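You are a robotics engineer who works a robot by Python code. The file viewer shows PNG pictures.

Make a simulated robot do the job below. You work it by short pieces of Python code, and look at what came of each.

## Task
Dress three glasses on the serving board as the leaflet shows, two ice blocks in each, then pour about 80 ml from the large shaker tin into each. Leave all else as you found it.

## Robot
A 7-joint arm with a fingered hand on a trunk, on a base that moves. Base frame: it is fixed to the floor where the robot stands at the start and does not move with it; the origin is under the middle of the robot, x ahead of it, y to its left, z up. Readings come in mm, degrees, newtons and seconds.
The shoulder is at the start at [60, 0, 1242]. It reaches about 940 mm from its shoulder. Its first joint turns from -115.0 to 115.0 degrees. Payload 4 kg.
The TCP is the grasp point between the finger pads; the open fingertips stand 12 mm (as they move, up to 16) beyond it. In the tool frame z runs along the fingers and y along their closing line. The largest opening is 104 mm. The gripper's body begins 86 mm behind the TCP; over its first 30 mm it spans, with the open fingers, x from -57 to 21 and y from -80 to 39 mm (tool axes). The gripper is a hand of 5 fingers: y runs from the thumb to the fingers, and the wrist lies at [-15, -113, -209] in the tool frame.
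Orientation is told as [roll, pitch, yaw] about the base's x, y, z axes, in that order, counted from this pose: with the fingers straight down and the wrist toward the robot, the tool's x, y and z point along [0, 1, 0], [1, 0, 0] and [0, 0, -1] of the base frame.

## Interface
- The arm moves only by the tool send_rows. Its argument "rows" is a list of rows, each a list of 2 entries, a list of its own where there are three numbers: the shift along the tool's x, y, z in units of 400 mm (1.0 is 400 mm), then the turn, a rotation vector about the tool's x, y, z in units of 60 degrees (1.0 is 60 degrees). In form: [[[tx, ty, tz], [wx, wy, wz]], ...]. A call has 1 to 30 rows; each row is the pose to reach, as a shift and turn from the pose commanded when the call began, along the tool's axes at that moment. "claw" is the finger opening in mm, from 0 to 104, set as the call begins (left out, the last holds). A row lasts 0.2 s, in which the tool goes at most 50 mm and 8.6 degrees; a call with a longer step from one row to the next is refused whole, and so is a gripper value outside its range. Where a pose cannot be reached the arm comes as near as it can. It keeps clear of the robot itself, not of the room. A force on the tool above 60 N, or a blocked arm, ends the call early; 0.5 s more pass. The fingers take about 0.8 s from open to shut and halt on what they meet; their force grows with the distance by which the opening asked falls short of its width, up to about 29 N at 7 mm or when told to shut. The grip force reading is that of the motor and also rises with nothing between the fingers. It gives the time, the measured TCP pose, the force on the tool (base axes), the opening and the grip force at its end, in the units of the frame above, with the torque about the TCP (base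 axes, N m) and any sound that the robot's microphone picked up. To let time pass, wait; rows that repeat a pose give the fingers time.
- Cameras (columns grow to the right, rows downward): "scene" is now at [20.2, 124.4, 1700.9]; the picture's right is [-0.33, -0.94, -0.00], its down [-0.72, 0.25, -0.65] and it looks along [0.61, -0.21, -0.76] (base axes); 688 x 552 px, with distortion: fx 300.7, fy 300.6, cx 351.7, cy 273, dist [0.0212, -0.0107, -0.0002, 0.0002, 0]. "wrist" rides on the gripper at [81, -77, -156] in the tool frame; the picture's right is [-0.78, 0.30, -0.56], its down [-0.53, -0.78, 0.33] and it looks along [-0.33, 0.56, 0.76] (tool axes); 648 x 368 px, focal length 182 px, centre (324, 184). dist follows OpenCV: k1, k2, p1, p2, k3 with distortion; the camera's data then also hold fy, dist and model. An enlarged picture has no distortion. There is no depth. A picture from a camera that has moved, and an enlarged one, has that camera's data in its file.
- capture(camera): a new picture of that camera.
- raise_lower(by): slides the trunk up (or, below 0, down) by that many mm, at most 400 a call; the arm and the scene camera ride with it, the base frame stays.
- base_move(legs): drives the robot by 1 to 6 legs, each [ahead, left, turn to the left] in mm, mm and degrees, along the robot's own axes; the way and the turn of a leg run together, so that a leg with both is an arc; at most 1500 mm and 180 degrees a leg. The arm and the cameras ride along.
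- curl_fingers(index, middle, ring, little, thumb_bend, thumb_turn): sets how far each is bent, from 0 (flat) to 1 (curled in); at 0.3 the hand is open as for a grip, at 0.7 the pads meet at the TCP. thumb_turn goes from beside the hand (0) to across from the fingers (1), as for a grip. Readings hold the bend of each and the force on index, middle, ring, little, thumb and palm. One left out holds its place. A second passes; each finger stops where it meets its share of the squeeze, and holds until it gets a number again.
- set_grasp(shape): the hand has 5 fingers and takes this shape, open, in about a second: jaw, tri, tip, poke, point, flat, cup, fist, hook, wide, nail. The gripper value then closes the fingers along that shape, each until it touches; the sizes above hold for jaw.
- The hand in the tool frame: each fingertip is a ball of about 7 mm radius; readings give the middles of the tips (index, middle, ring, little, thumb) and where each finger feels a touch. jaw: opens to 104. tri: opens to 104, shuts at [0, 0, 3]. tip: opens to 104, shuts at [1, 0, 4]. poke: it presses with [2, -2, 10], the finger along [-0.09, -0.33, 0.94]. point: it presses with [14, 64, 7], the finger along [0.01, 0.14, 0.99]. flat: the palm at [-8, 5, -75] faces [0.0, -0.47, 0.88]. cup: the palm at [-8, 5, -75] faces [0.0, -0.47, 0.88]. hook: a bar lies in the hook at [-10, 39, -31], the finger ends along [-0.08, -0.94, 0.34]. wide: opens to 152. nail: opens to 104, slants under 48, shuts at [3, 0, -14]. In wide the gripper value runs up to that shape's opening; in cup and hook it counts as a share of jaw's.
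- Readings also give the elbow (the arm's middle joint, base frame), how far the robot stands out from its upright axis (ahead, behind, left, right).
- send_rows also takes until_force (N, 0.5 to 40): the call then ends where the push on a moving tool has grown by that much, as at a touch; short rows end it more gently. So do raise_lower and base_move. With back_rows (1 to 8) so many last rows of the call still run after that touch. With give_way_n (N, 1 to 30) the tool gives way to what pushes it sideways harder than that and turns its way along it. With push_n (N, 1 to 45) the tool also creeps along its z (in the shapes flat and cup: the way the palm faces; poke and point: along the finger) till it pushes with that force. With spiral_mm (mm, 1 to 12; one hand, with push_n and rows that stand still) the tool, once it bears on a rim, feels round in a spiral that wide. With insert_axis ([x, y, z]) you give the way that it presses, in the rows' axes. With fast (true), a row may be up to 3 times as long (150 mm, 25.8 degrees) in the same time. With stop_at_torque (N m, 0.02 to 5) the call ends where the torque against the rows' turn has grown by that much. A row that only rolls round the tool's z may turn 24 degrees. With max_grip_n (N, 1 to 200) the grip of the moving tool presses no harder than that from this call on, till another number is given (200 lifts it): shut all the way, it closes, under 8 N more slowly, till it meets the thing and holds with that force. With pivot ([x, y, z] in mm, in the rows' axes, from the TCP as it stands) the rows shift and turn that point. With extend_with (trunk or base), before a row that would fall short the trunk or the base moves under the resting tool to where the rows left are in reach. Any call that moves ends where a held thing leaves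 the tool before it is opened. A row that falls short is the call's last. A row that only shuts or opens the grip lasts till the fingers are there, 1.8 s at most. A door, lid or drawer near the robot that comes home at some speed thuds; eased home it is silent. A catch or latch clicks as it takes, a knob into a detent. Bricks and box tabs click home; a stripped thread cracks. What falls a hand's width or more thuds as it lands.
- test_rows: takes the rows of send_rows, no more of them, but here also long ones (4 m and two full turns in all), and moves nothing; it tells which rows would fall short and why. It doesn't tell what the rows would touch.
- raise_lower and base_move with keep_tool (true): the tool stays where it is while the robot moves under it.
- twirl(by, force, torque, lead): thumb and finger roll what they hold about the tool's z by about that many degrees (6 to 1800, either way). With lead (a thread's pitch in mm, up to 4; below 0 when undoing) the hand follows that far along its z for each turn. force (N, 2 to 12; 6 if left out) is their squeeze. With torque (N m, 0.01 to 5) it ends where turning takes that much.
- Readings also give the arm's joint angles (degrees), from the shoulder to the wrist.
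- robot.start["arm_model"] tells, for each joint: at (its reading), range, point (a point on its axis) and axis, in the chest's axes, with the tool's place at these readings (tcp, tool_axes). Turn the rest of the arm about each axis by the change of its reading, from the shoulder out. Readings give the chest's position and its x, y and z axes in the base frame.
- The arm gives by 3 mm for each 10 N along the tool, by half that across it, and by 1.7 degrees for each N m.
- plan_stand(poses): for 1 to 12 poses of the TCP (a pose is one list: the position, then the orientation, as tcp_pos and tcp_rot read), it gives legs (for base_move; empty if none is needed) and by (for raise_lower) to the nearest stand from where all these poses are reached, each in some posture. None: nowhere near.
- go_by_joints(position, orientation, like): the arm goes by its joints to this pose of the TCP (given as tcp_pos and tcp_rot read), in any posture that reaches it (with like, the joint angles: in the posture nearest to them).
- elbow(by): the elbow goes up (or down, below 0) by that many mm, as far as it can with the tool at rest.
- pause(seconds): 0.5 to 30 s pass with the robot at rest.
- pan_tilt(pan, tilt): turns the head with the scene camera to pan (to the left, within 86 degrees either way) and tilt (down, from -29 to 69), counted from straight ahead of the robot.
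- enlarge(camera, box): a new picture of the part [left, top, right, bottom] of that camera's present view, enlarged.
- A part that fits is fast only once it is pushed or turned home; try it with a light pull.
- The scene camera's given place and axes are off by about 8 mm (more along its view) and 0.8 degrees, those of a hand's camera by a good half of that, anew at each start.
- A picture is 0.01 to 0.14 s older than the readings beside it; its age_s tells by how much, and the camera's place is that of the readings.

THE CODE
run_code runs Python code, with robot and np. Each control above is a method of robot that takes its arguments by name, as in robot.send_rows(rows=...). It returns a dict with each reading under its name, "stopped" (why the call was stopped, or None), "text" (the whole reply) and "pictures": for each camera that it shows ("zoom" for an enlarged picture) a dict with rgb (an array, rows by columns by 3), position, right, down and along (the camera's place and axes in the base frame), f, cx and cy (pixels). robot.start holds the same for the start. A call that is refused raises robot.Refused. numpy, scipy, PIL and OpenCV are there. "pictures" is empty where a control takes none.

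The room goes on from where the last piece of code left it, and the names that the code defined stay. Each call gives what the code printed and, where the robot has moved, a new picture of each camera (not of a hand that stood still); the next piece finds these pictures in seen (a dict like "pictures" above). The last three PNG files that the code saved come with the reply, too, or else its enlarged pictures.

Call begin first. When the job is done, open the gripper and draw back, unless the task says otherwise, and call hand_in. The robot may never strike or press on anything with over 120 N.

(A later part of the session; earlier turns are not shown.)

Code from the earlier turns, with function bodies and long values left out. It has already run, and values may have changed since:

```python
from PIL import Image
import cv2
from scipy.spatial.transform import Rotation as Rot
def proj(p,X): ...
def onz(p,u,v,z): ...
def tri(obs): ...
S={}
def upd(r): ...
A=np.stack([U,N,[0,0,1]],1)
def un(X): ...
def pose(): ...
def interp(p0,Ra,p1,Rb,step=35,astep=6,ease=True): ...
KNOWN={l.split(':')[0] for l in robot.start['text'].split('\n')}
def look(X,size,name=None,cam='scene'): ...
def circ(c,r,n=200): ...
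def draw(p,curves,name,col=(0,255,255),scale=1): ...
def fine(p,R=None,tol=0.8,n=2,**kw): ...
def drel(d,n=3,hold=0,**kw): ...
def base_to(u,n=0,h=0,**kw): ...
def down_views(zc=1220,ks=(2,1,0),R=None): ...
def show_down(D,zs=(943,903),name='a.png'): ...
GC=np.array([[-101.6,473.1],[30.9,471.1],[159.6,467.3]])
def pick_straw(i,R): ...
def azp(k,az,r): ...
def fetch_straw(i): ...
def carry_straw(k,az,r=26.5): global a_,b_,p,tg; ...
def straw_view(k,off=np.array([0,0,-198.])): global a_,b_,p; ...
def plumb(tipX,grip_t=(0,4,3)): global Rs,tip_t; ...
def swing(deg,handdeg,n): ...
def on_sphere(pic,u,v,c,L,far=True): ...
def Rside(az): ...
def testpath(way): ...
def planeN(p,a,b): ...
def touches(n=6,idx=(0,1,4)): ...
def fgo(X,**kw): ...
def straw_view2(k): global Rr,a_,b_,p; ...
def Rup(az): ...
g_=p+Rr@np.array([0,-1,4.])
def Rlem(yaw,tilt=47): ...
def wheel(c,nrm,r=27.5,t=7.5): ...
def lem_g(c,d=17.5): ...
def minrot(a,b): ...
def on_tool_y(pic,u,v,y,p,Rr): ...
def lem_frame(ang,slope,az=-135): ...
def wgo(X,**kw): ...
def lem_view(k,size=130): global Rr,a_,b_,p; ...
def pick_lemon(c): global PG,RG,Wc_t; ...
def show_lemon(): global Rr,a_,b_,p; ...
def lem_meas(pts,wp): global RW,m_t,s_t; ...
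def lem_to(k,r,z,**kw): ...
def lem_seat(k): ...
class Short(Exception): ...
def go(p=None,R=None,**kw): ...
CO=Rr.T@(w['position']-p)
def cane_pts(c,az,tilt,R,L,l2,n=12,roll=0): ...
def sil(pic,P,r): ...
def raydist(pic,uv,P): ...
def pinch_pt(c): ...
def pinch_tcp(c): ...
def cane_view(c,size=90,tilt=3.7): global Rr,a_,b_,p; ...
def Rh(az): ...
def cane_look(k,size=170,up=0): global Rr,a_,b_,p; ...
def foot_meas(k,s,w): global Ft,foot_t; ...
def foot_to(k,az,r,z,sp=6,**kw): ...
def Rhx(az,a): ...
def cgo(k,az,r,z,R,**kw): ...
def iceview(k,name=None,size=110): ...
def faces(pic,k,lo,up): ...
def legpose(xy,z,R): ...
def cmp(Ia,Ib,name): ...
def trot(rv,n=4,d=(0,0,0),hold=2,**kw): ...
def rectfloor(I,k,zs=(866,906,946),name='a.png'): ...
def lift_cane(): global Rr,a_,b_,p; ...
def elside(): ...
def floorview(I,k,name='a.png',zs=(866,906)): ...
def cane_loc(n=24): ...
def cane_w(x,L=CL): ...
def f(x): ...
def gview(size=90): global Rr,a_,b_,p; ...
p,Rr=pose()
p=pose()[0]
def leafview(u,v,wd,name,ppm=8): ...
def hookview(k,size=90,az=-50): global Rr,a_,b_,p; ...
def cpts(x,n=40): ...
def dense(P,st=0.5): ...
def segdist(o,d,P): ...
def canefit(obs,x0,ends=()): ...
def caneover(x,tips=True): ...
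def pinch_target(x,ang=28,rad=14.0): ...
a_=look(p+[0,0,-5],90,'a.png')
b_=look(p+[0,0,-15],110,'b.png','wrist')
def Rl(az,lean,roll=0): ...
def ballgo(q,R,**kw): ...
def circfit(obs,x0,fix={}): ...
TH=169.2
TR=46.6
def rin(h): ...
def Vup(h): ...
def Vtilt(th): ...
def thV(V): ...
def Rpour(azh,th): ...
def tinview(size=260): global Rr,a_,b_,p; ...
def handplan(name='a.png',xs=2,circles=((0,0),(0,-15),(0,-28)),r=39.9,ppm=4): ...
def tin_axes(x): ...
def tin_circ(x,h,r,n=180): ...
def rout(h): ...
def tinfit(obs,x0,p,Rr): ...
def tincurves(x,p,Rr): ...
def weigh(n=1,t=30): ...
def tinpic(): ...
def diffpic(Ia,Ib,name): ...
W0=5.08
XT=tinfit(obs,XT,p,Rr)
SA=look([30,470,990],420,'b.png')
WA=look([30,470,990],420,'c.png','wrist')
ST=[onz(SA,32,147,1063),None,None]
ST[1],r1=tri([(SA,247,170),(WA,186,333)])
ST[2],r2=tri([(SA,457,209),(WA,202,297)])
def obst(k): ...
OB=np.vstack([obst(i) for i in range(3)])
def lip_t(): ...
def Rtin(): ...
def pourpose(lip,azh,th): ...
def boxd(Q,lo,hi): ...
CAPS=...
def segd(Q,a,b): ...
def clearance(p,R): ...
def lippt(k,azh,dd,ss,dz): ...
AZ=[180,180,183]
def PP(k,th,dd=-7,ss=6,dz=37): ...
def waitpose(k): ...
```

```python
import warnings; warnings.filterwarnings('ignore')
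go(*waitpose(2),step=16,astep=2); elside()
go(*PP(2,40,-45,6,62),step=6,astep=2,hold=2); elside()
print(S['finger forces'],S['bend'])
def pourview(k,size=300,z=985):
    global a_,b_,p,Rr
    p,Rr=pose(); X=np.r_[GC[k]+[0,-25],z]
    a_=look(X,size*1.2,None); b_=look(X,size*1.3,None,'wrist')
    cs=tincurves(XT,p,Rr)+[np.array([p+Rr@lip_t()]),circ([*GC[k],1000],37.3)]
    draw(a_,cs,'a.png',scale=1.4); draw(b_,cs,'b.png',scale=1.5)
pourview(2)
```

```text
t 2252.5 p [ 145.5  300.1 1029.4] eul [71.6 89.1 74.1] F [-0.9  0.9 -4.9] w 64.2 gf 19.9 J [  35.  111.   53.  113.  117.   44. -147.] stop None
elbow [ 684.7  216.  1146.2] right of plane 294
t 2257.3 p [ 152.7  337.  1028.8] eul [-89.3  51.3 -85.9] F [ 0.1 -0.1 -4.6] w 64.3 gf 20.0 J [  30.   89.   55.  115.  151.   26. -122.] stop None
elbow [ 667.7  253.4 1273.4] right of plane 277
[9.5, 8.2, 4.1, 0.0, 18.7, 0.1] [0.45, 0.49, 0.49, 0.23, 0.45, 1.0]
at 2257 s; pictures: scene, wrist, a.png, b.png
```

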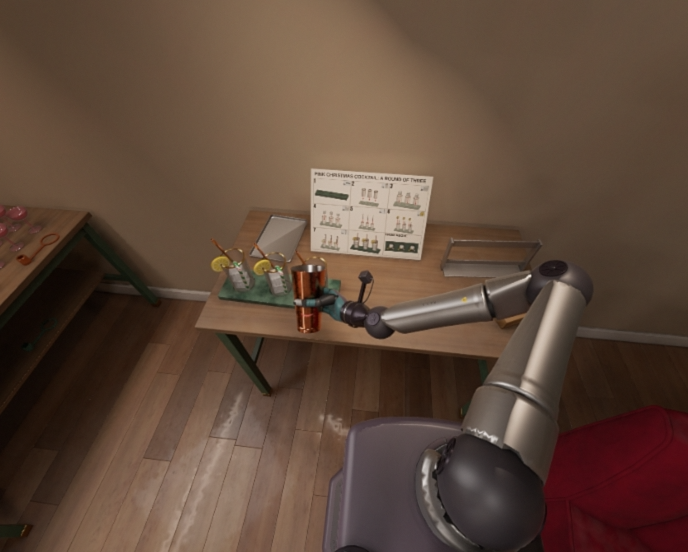

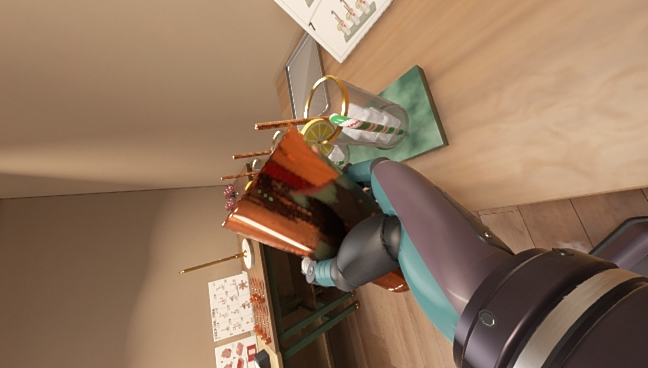

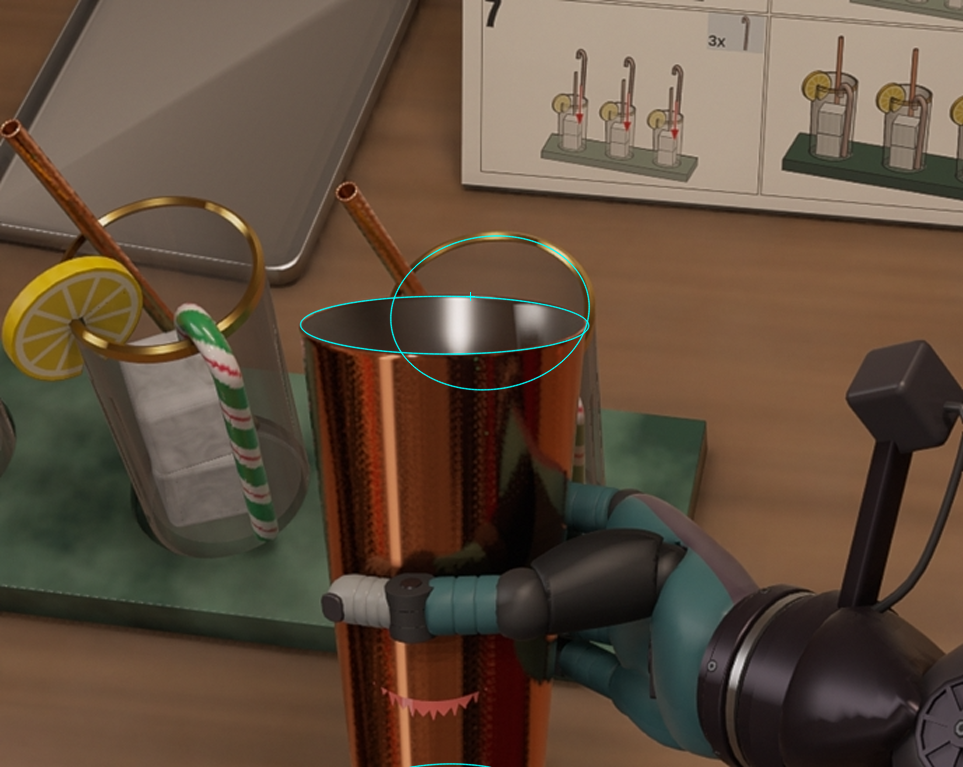

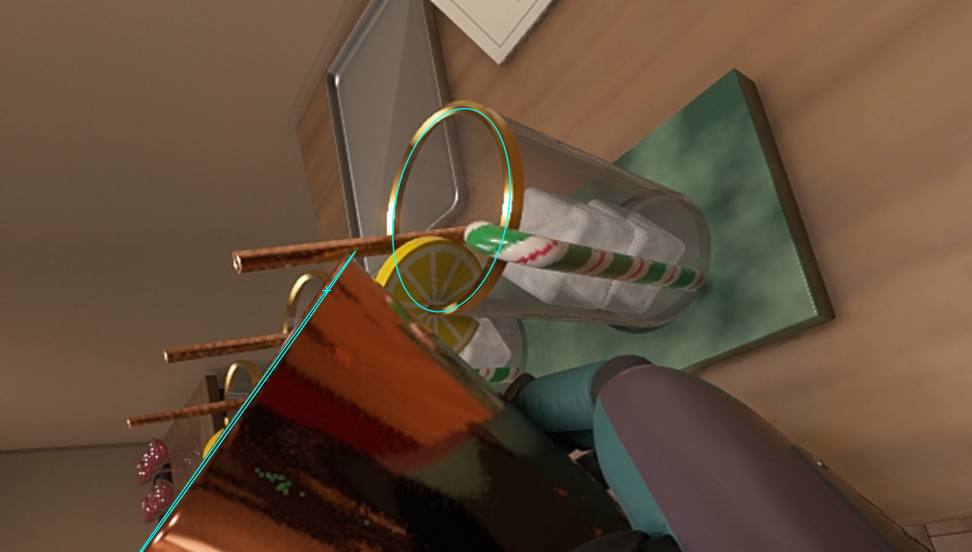

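```python
AM=robot.start['arm_model']
def fk(q):
    Rm=np.eye(3); t=np.zeros(3); el=None
    for i in range(7):
        ax=np.array(AM['axis'][i]); pt=np.array(AM['point'][i]); Ri=Rot.from_rotvec(ax/np.linalg.norm(ax)*np.radians(q[i]-AM['at'][i])).as_matrix()
        if i==3: el=Rm@pt+t
        t=Rm@(pt-Ri@pt)+t; Rm=Rm@Ri
    return Rm@np.array(AM['tcp'])+t,Rm@np.array(AM['tool_axes']).T,el
def chest(): return un(S['chest position']),A.T@np.array(S['chest axes']).T
cp,cR=chest(); q=np.array(S['joint angles']); t_,R_,el=fk(q); print(cp+cR@t_,pose()[0],np.degrees(Rot.from_matrix((cR@R_).T@pose()[1]).magnitude()))
def track(q,poses,cp,cR):
    out=[]
    for P,Rw in poses:
        for it in range(30):
            def e(q):
                t,Rm,_=fk(q); return np.r_[(cp+cR@t-P)/300,Rot.from_matrix(cR@Rm@Rw.T).as_rotvec()]
            e0=e(q)
            if np.linalg.norm(e0)<1e-4: break
            J=np.array([(e(q+np.eye(7)[i]*0.01)-e0)/0.01 for i in range(7)]).T
            dq=-np.linalg.pinv(J)@e0; q=q+dq*min(1,3/np.abs(dq).max())
        out.append((q.round(0),(cp+cR@fk(q)[2]).round(0)))
    return out
for du in (0,-100,-200,-300):
    p0,Rr=pose(); pre_=[(p0+[-du*0,0,0],Rr)]
    qq=q.copy()
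    for s in np.linspace(0,du,11): qq=track(qq,[(p0,Rr)],cp+[s,0,0],cR)[0][0]
    o=track(qq,[PP(2,40,-45,6,62),PP(2,48,-30,6,53),PP(2,55,-15,6,45)]+[PP(2,t) for t in (60,64,68,72,76,80)],cp+[du,0,0],cR)
    print(du); [print('  ',a,b) for a,b in [o[0],o[2],o[4],o[6],o[8]]]
```

```text
[ 152.4  335.2 1030.1] [ 152.7  337.  1028.8] 0.18936149066780283
0
   [  30.   89.   55.  115.  151.   27. -121.] [ 665.  254. 1273.]
   [  28.   83.   58.  110.  162.   12. -113.] [ 657.  255. 1308.]
   [  27.   80.   58.  108.  168.    4. -108.] [ 650.  255. 1330.]
   [  26.   76.   58.  106.  173.   -4. -103.] [ 643.  253. 1354.]
   [ 25.  73.  58. 104. 178. -12. -98.] [ 635.  251. 1373.]
-100
   [  52.   93.   56.  120.  138.   12. -121.] [ 668.  169. 1250.]
   [  48.   86.   59.  115.  149.    1. -111.] [ 651.  187. 1292.]
   [  46.   83.   60.  112.  155.   -7. -106.] [ 641.  194. 1314.]
   [  44.   79.   61.  110.  160.  -14. -100.] [ 633.  196. 1337.]
   [ 43.  76.  62. 108. 164. -21. -95.] [ 624.  199. 1354.]
-200
   [  75.  102.   62.  118.  130.  -12. -126.] [ 627.   40. 1196.]
   [  67.   93.   65.  114.  139.  -18. -113.] [ 617.   89. 1251.]
   [  64.   89.   65.  111.  144.  -23. -106.] [ 609.  107. 1277.]
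   [  62.   85.   66.  110.  149.  -29. -100.] [ 601.  117. 1302.]
   [ 60.  81.  67. 107. 153. -35. -95.] [ 593.  127. 1321.]
-300
   [  90.  107.   68.  112.  134.  -34. -136.] [ 532.  -50. 1166.]
   [  81.   98.   70.  108.  139.  -37. -121.] [ 539.    7. 1221.]
   [  77.   93.   70.  105.  143.  -41. -114.] [ 537.   31. 1250.]
   [  74.   89.   70.  104.  146.  -45. -107.] [ 533.   47. 1276.]
   [  72.   85.   70.  101.  150.  -50. -101.] [ 526.   63. 1298.]
at 2257 s; pictures: none, as the robot has not moved
```

```python
go(*waitpose(2),step=6,astep=2,hold=1)
base_to(230,-112,0,keep_tool=True); elside()
print(S['finger forces'],S['bend'])
def predict(k,poses=None):
    cp,cR=chest(); q=np.array(S['joint angles'])
    p0,Ra=pose(); P1=PP(k,40,-45,6,62); ps,Rs_=interp(p0,Ra,*P1,30,8,False)
    o=track(q,list(zip(ps,Rs_))+[PP(k,48,-30,6,53),PP(k,55,-15,6,45)]+[PP(k,t) for t in (60,64,68,72,76,80)],cp,cR)
    for i in (-9,-7,-5,-3,-1): print('  ',*o[i])
predict(2)
```

```text
t 2262.1 p [ 144.9  297.9 1031.5] eul [85.2 88.8 88.3] F [-0.3  0.5 -5.2] w 64.2 gf 20.3 J [  27.  101.   46.  114.  120.   55. -138.] stop None
base (array([ 229.3, -113.2]), np.float64(1.26882047149779)) None
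t 2268.1 p [ 143.3  298.  1031.6] eul [94.4 88.7 97.5] F [-0.   0.4 -5.6] w 64.2 gf 20.2 J [ 55.  81.  23. 114.  78.  66. -99.] stop None
elbow [ 507.4  152.4 1327.9] right of plane 153
[8.9, 7.5, 3.3, 0.1, 19.6, 0.0] [0.45, 0.49, 0.49, 0.23, 0.45, 1.0]
   [ 44.  64.  19. 114.  80.  52. -51.] [ 440.  178. 1425.]
   [ 36.  59.  15. 110.  73.  51. -25.] [ 398.  192. 1454.]
   [ 31.  56.  12. 107.  67.  53.  -9.] [ 374.  197. 1467.]
   [ 28.  53.   9. 106.  62.  56.   4.] [ 353.  196. 1482.]
   [ 24.  51.   6. 103.  58.  60.  16.] [ 335.  196. 1492.]
at 2268 s; pictures: scene, wrist
```

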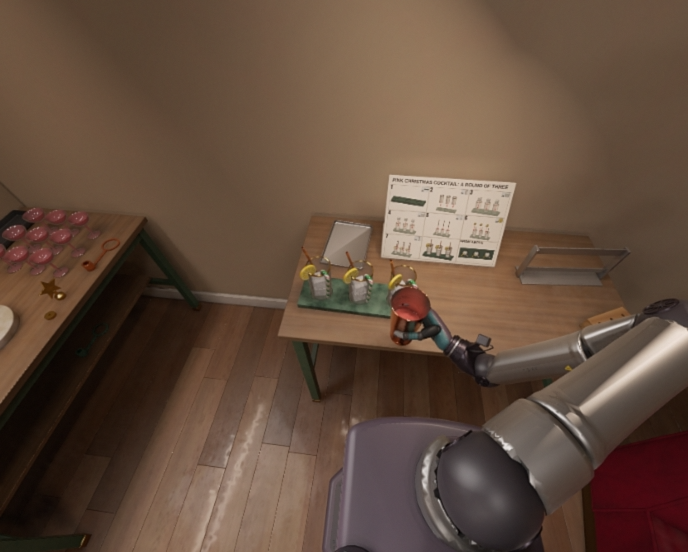

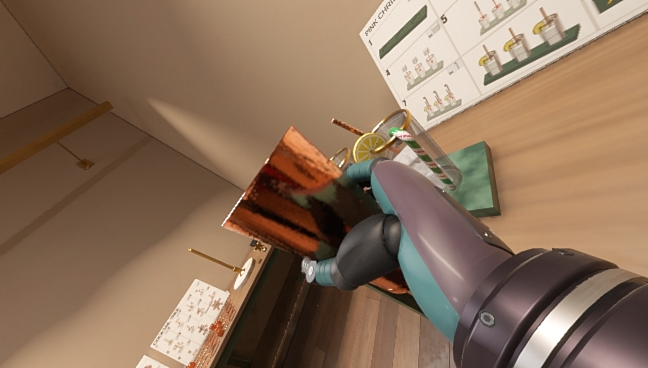

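```python
w_=weigh(1)
go(*PP(2,40,-45,6,62),step=6,astep=2)
go(*PP(2,52,-20,6,47),step=4,astep=1.5)
fine(*PP(2,57),step=3,astep=1,until_force=3)
def tilt():
    p,Rr=pose(); a=Rr@tin_axes(XT)[0]; L=p+Rr@lip_t(); return float(np.degrees(np.arccos(a[2]))),L
print(tilt(),GC[2],S['finger forces'])
pourview(2,220,990)
```

```text
weigh [-5.08] -5.08
t 2303.5 p [ 152.9  335.3 1028.1] eul [-89.6  51.1 -86.6] F [ 0.  -0.6 -4.3] w 64.1 gf 20.3 J [ 44.  64.  19. 114.  79.  51. -51.] stop None
t 2306.0 p [ 151.   355.1 1035.2] eul [-89.6  39.2 -86.5] F [ 0.3 -0.5 -5. ] w 64.1 gf 20.2 J [ 38.  60.  17. 111.  74.  50. -30.] stop None
t 2307.9 p [ 151.5  367.9 1032.2] eul [-89.9  34.3 -86.6] F [ 0.9  0.2 -4.4] w 64.1 gf 20.5 J [ 35.  59.  15. 108.  71.  50. -21.] stop None
(56.87089832495661, array([ 165.8,  461.5, 1038.4])) [159.4 468. ] [9.9, 8.4, 4.1, 0.1, 18.2, 0.1]
at 2308 s; pictures: scene, wrist, a.png, b.png
```

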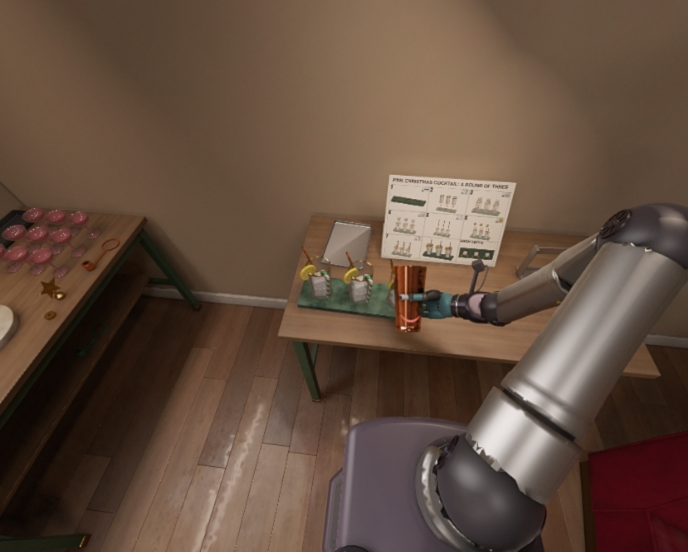

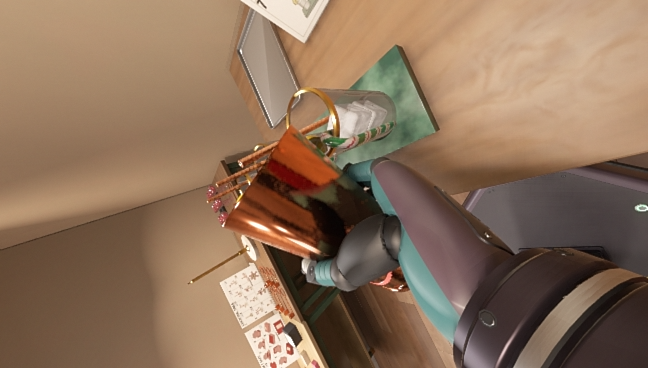

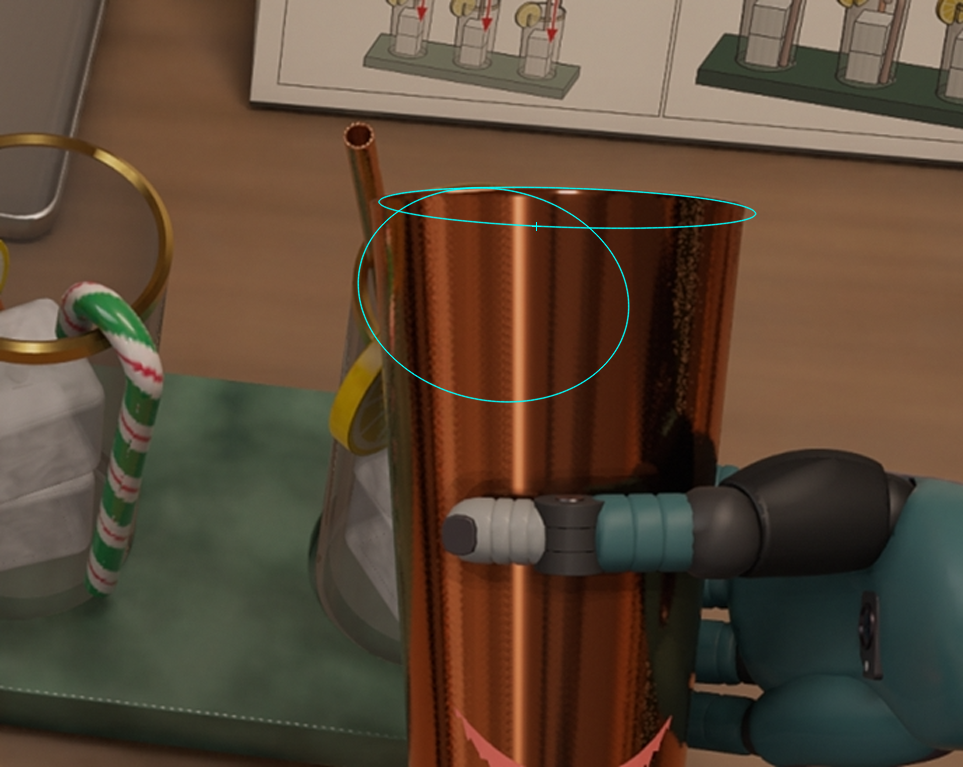

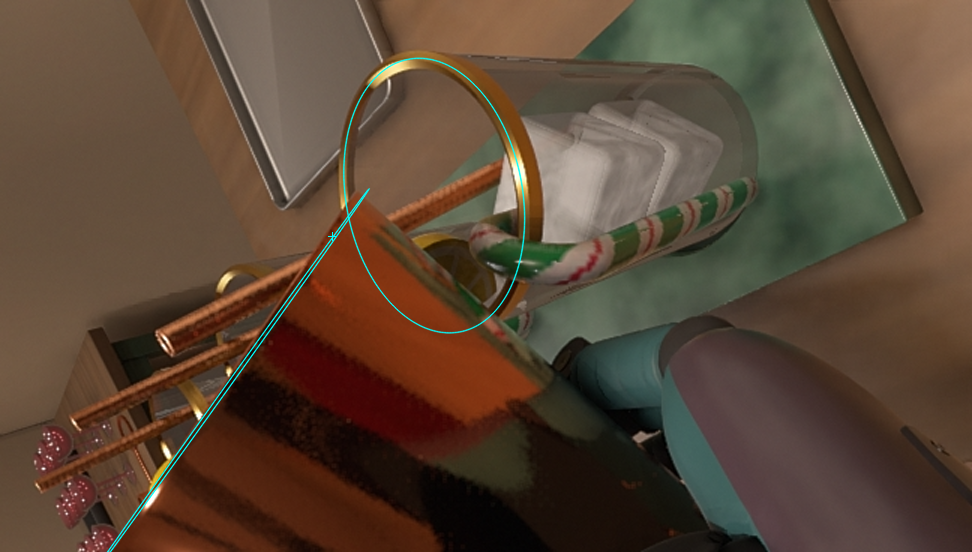

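```python
def rg(z): return 32.2+(z-866)*2.6/135
def unwrap(I,k,az0,az1,z0=858,z1=965,ppm=6,dr=0):
    az=np.radians(np.linspace(az0,az1,int(abs(az1-az0)*np.pi/180*33*ppm))); z=z1-np.arange(int((z1-z0)*ppm))/ppm
    aa,zz=np.meshgrid(az,z); r=rg(zz)+dr
    P=np.stack([GC[k][0]+r*np.cos(aa),GC[k][1]+r*np.sin(aa),zz],-1)
    q=proj(I,P.reshape(-1,3)).reshape(*aa.shape,2).astype(np.float32)
    im=cv2.remap(I['rgb'],q[...,0],q[...,1],cv2.INTER_CUBIC); im=np.clip(im*1.35,0,255).astype(np.uint8)
    for zt in range(860,z1,5):
        y=int(round((z1-zt)*ppm)); cv2.line(im,(0,y),(22 if zt%10==0 else 10,y),(0,255,255),1); cv2.line(im,(im.shape[1]-10,y),(im.shape[1],y),(0,255,255),1)
        if zt%10==0: cv2.putText(im,str(zt),(25,y+4),0,0.42,(0,255,255),1)
    return im
def glassview(k):
    global g_
    g_=look([*GC[k],950],290,None,'wrist')
    Image.fromarray(cv2.resize(g_['rgb'],None,fx=1.5,fy=1.5,interpolation=cv2.INTER_CUBIC)).save('a.png')
    h_=look([*GC[k],900],170,None,'wrist'); d=h_['position'][:2]-GC[k]; a0=np.degrees(np.arctan2(d[1],d[0]))
    Image.fromarray(unwrap(h_,k,a0-75,a0+75)).save('b.png')
def tip_to(k,th,rate=0.4,wait=2.0,**kw):
    P=PP(k,th,**kw); go(*P,step=2,astep=rate,ease=False,quiet=True)
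    r=upd(robot.pause(seconds=wait)); t,L=tilt()
    print('t',r['t'],'tilt',round(t,2),'lip',(L-np.r_[GC[k],1001]).round(1),'Fz',r['mean force'][2],'J',np.round(r['joint angles']),[l for l in r['text'].split('\n') if l.split(':')[0] not in KNOWN])
tip_to(2,60,0.8,1.0); tip_to(2,62,0.5,1.5); glassview(2); Image.open('a.png').save('c.png'); tip_to(2,63,0.4,2.0); glassview(2)
```

```text
t 2310.2 tilt 59.87 lip [ 6.  -5.9 36.2] Fz -4.83 J [ 34.  58.  14. 108.  70.  51. -17.] []
t 2313.3 tilt 62.27 lip [ 7.3 -5.8 36.9] Fz -5.13 J [ 33.  57.  13. 108.  68.  52. -12.] []
t 2316.0 tilt 62.77 lip [ 6.5 -7.3 37.8] Fz -5.04 J [ 33.  56.  13. 108.  68.  52. -11.] []
at 2316 s; pictures: scene, wrist, c.png, a.png, b.png
```

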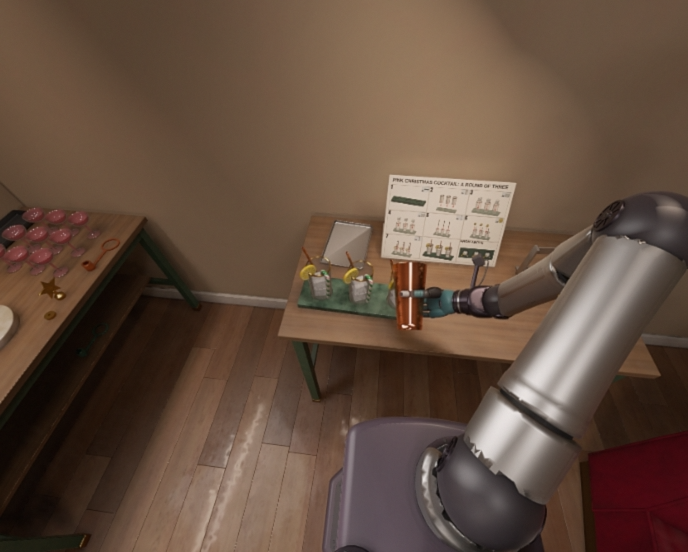

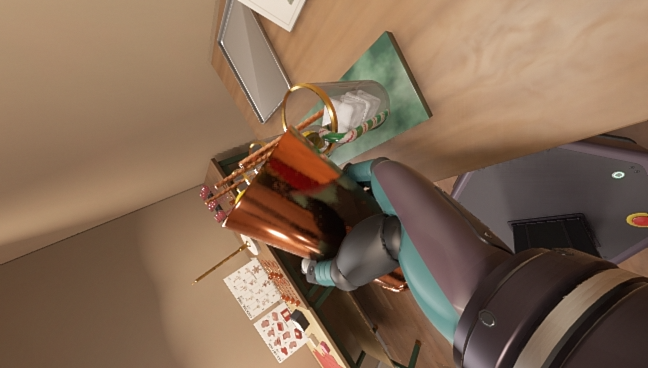

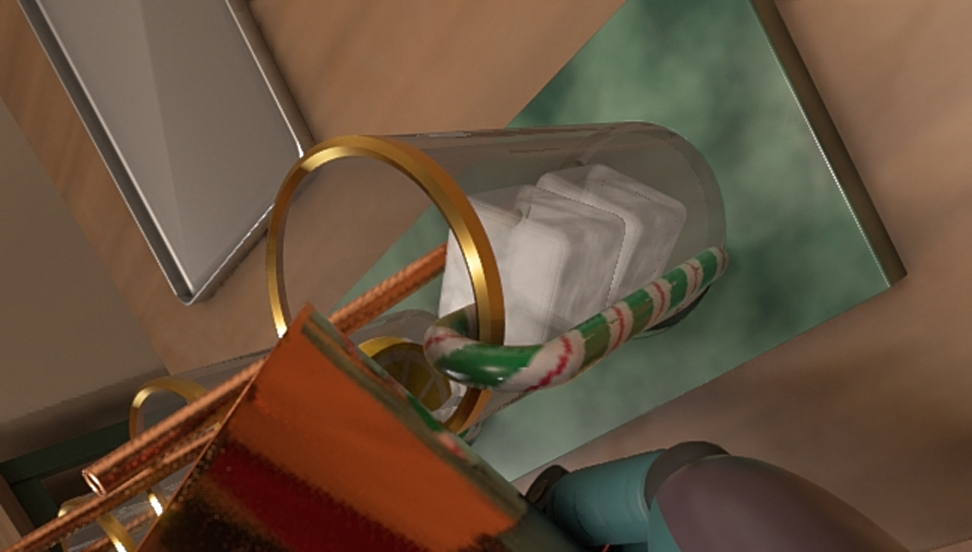

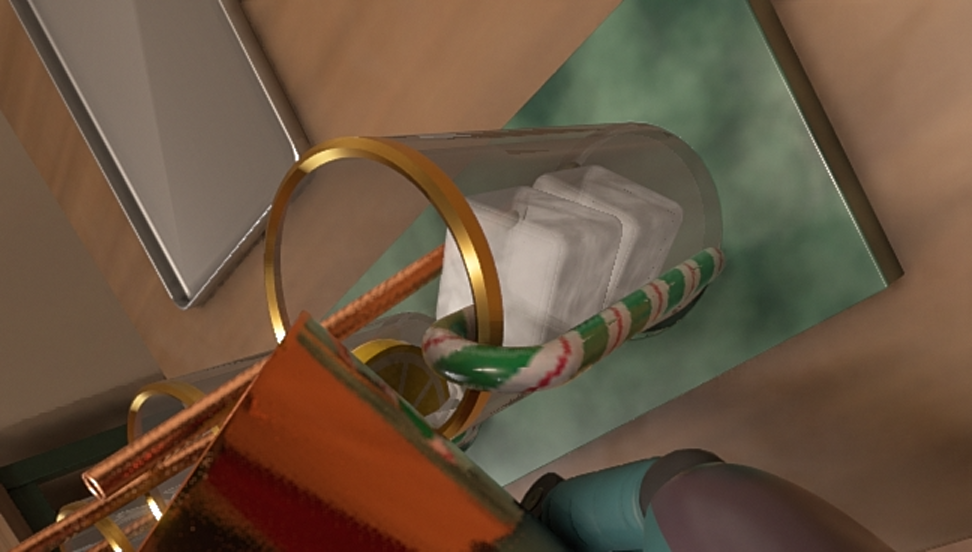

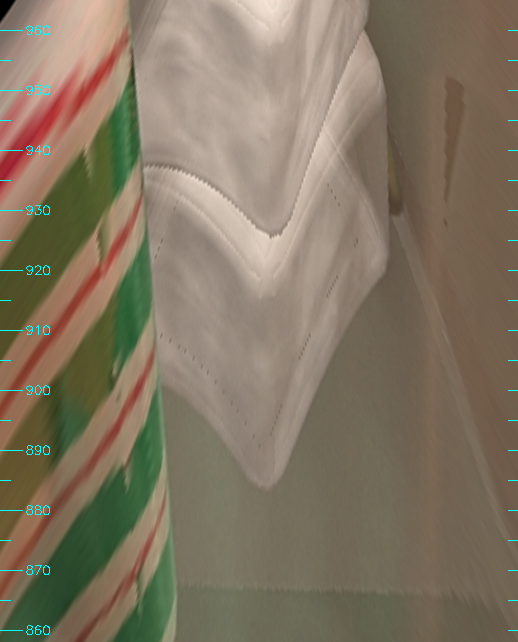

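```python
tip_to(2,64.5,0.4,1.5); glassview(2)
```

```text
t 2318.9 tilt 64.57 lip [ 4.6 -5.9 35.8] Fz -5.27 J [ 32.  56.  12. 108.  66.  52.  -8.] []
at 2319 s; pictures: scene, wrist, a.png, b.png
```

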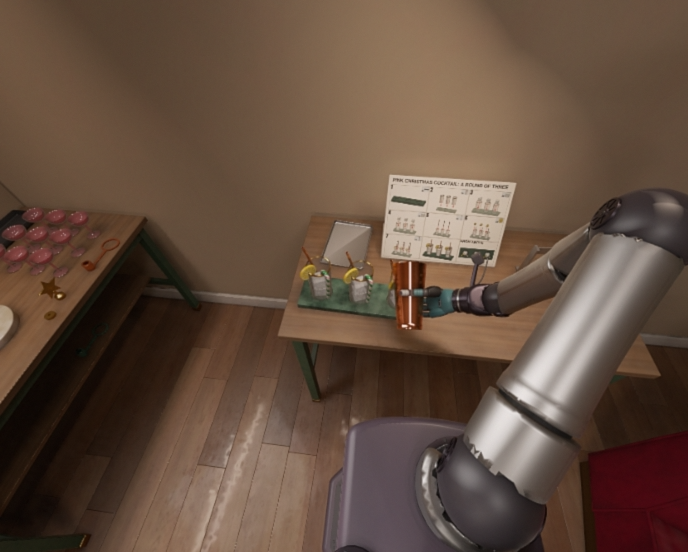

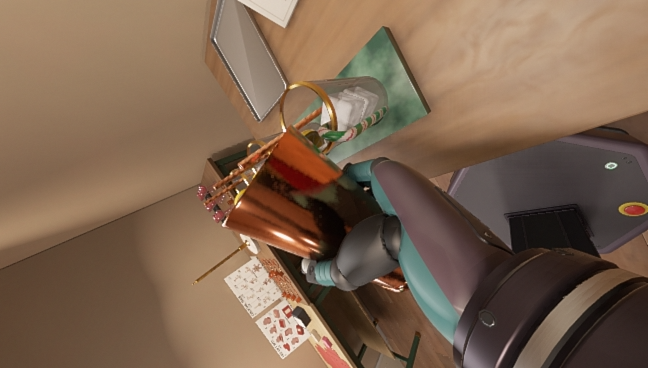

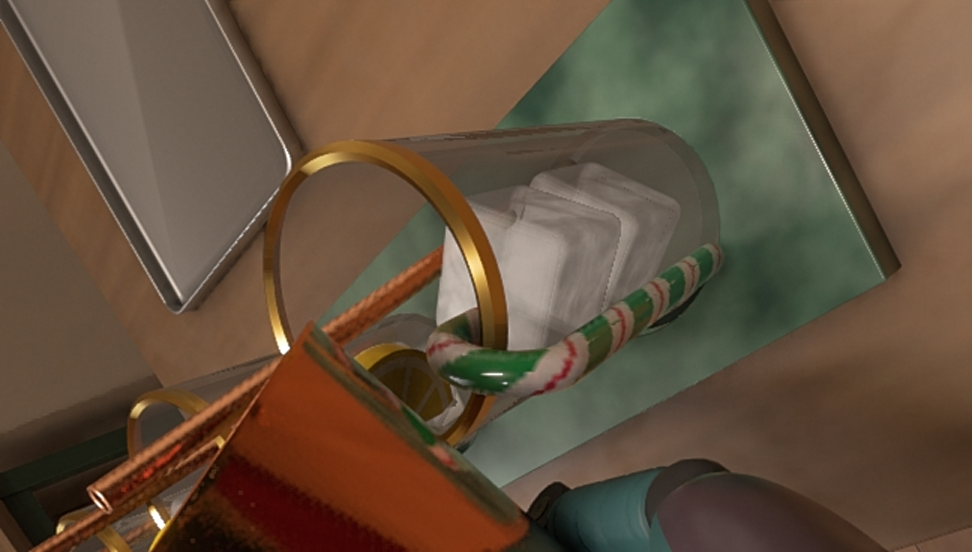

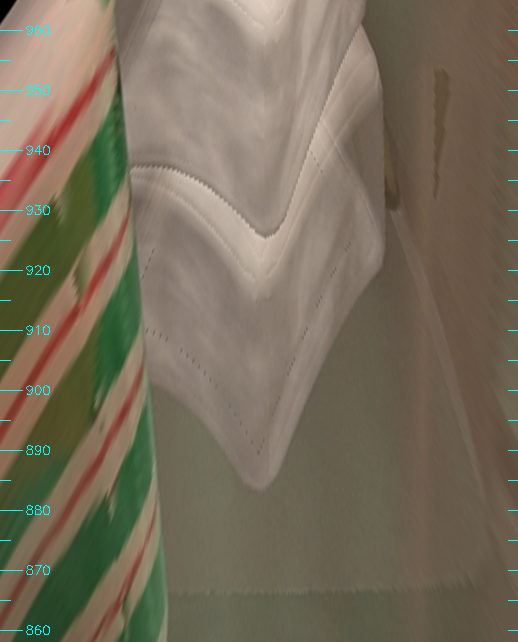

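```python
tip_to(2,66,0.35,1.5,ss=7.5); glassview(2)
```

```text
t 2321.8 tilt 65.97 lip [ 9.2 -7.3 37.3] Fz -5.1 J [ 32.  55.  12. 108.  66.  53.  -6.] []
at 2322 s; pictures: scene, wrist, a.png, b.png
```

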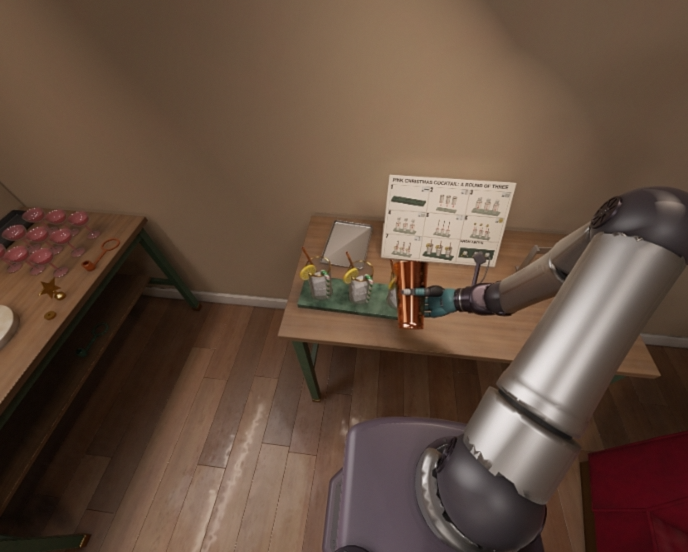

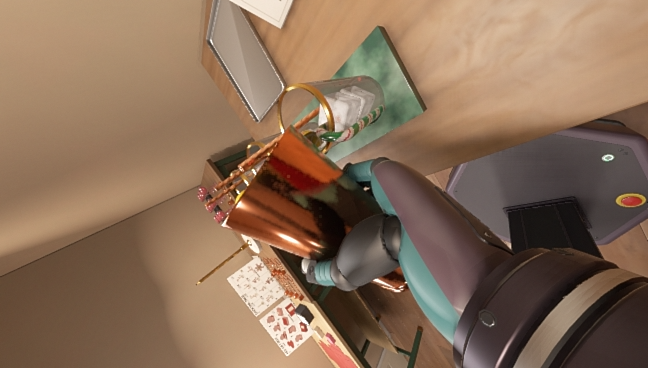

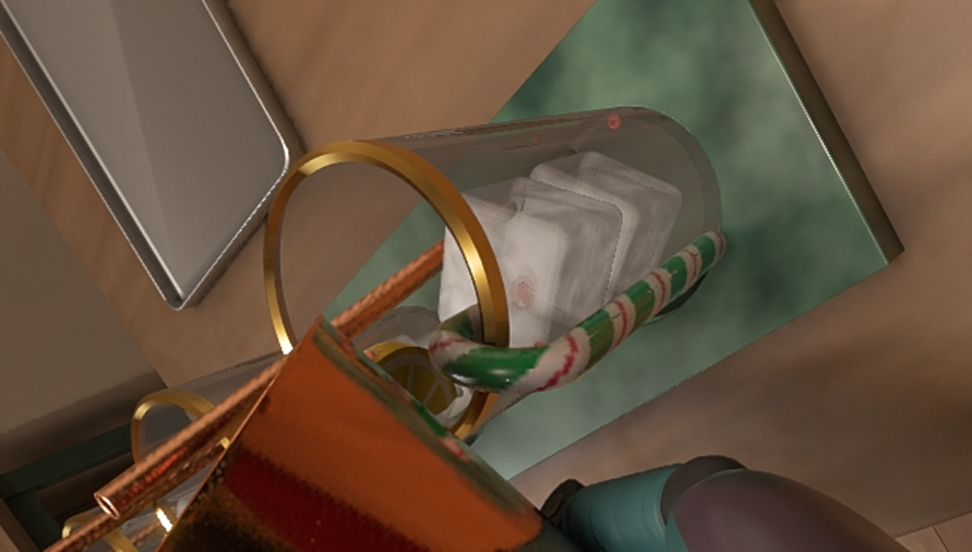

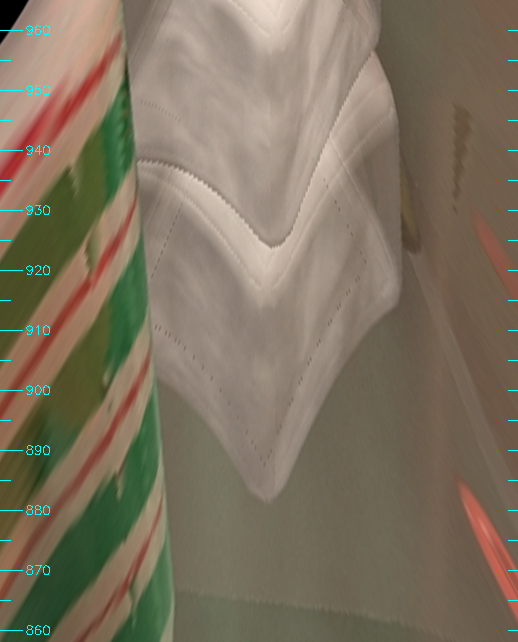

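```python
r=upd(robot.pause(seconds=0.5)); print(r['t'],tilt())
glassview(2); look([*GC[2],880],130,'c.png','wrist');
```

```text
2322.3 (65.9716647670057, array([ 168.6,  460.7, 1038.3]))
at 2322 s; pictures: scene, wrist, a.png, b.png, c.png
```

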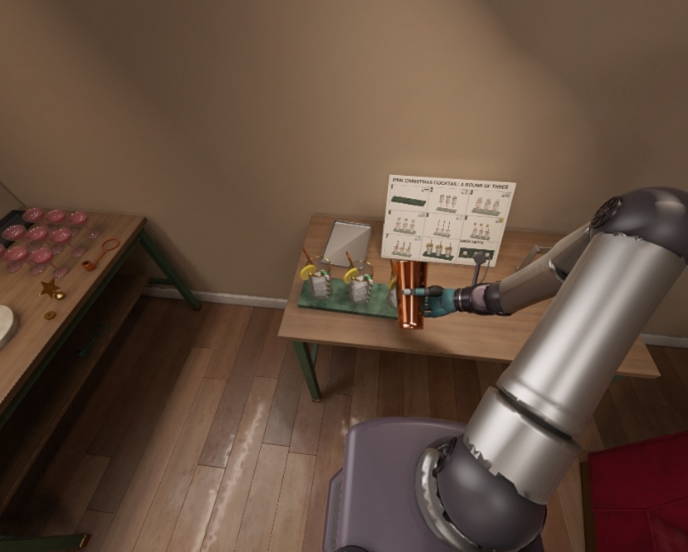

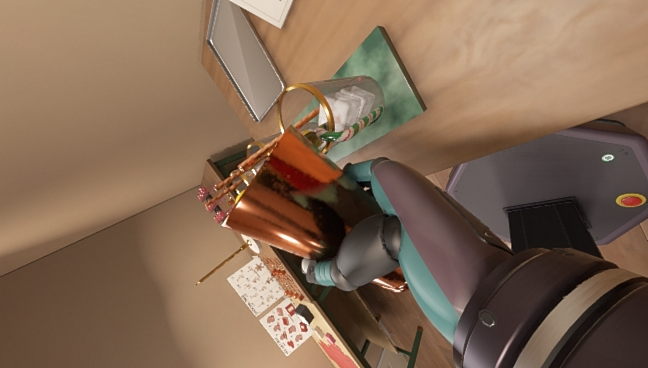

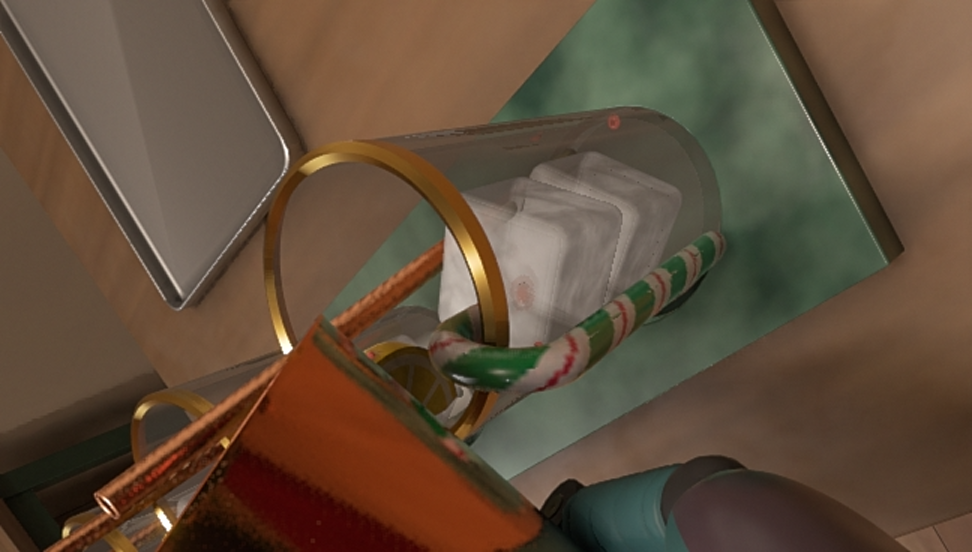

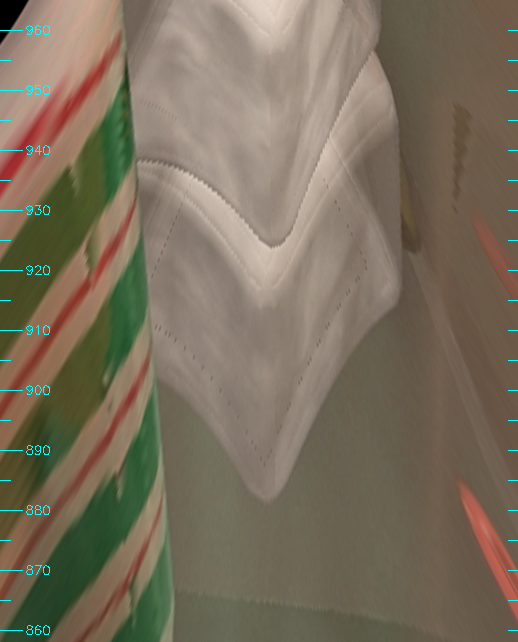

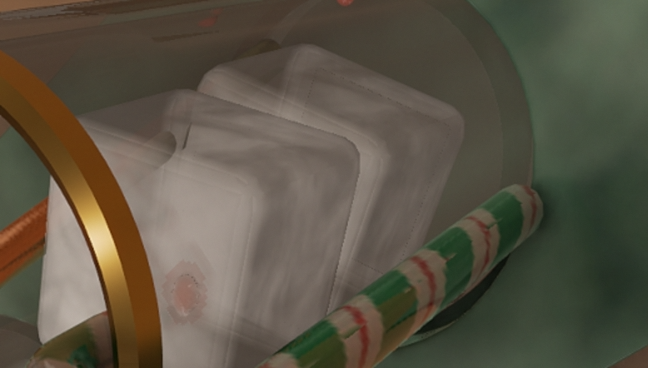

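```python
print(onz(g_,525/1.5,292/1.5,946)[:2]-GC[2], onz(g_,613/1.5,122/1.5,866)[:2]-GC[2])
tip_to(2,67.2,0.4,0.5,ss=7.5); glassview(2); Image.open('a.png').save('c.png')
r=upd(robot.pause(seconds=3)); print(r['mean force']); glassview(2)
```

```text
[  5.5 -10.3] [17.5 27.8]
t 2324.3 tilt 67.57 lip [ 7.2 -8.  37.3] Fz -4.68 J [ 31.  54.  11. 107.  65.  53.  -4.] []
[-0.1, 0.08, -4.81]
at 2329 s; pictures: scene, wrist, c.png, a.png, b.png
```

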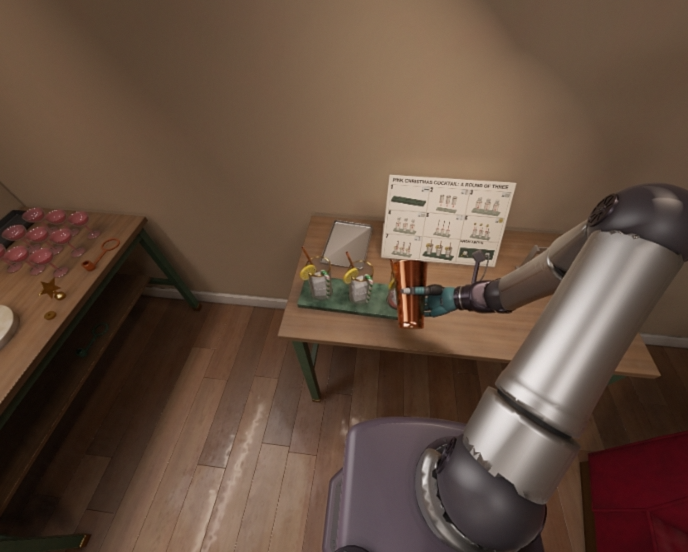

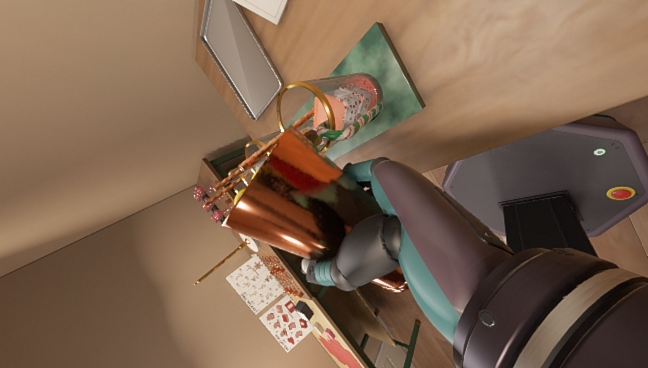

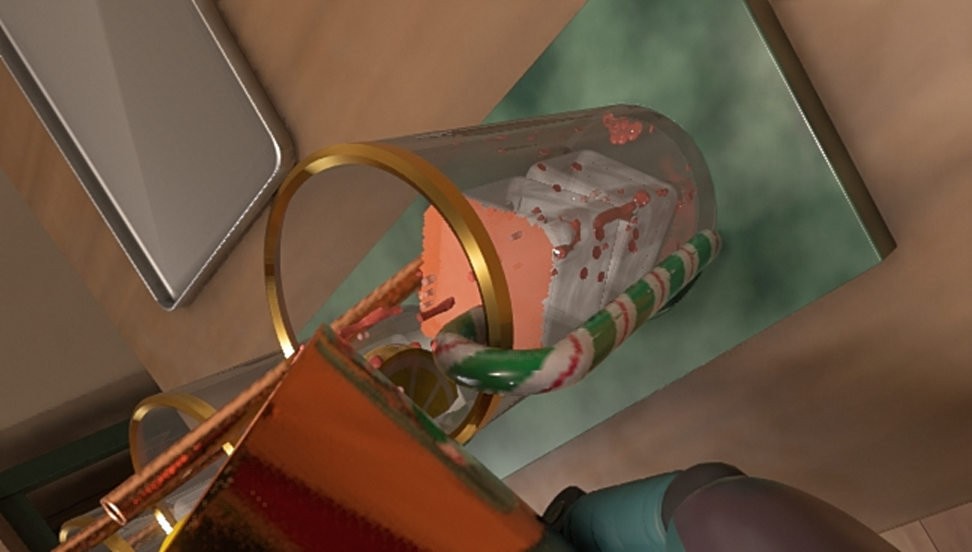

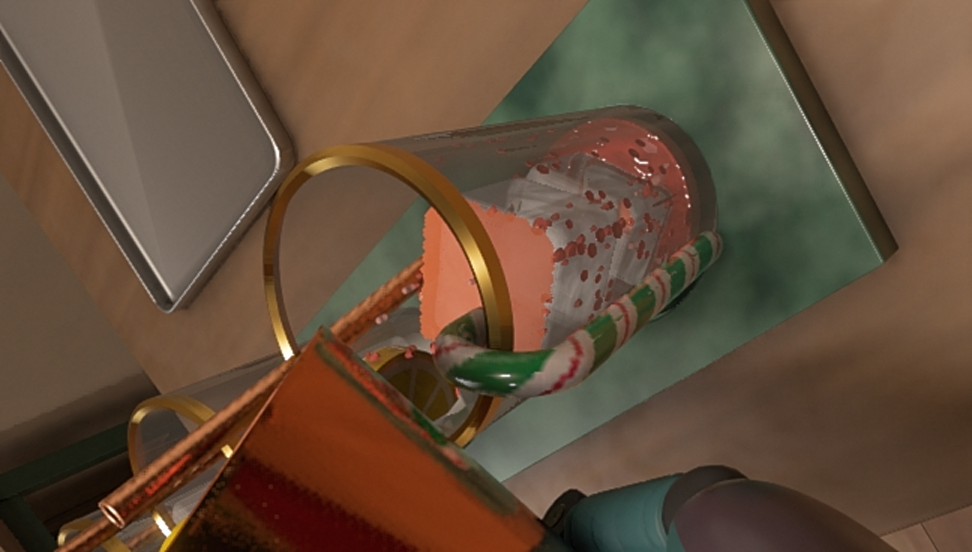

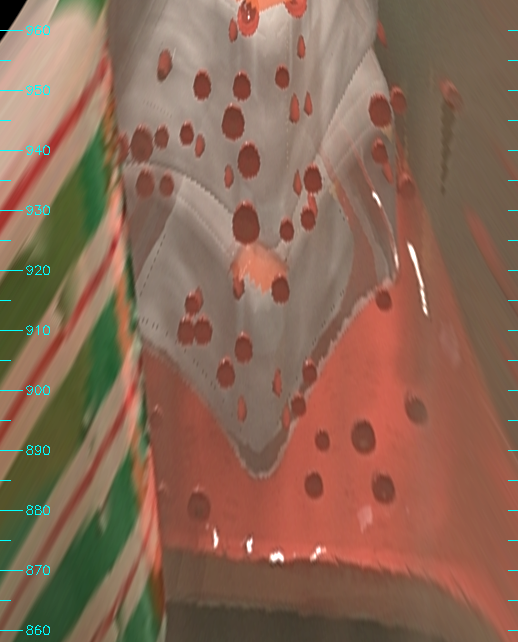

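```python
drel([0,4,0],n=4,hold=0); print(tilt())
upd(robot.pause(seconds=4)); glassview(2); Image.open('b.png').save('c.png')
w_=weigh(1,20); print('out ml',(W0-w_)/9.81*1000,tilt()); glassview(2)
```

```text
t 2332.6 p [ 151.8  371.9 1049.7] eul [-89.8  23.6 -86.8] F [-0.4 -0.3 -5. ] w 64.0 gf 20.1 J [ 30.  55.  11. 106.  64.  54.  -3.] stop None
(67.5711534083425, array([ 166.5,  465.1, 1038.7]))
weigh [-4.89] -4.89
out ml 19.367991845056103 (67.5711534083425, array([ 166.5,  465.1, 1038.7]))
at 2357 s; pictures: scene, wrist, c.png, a.png, b.png
```

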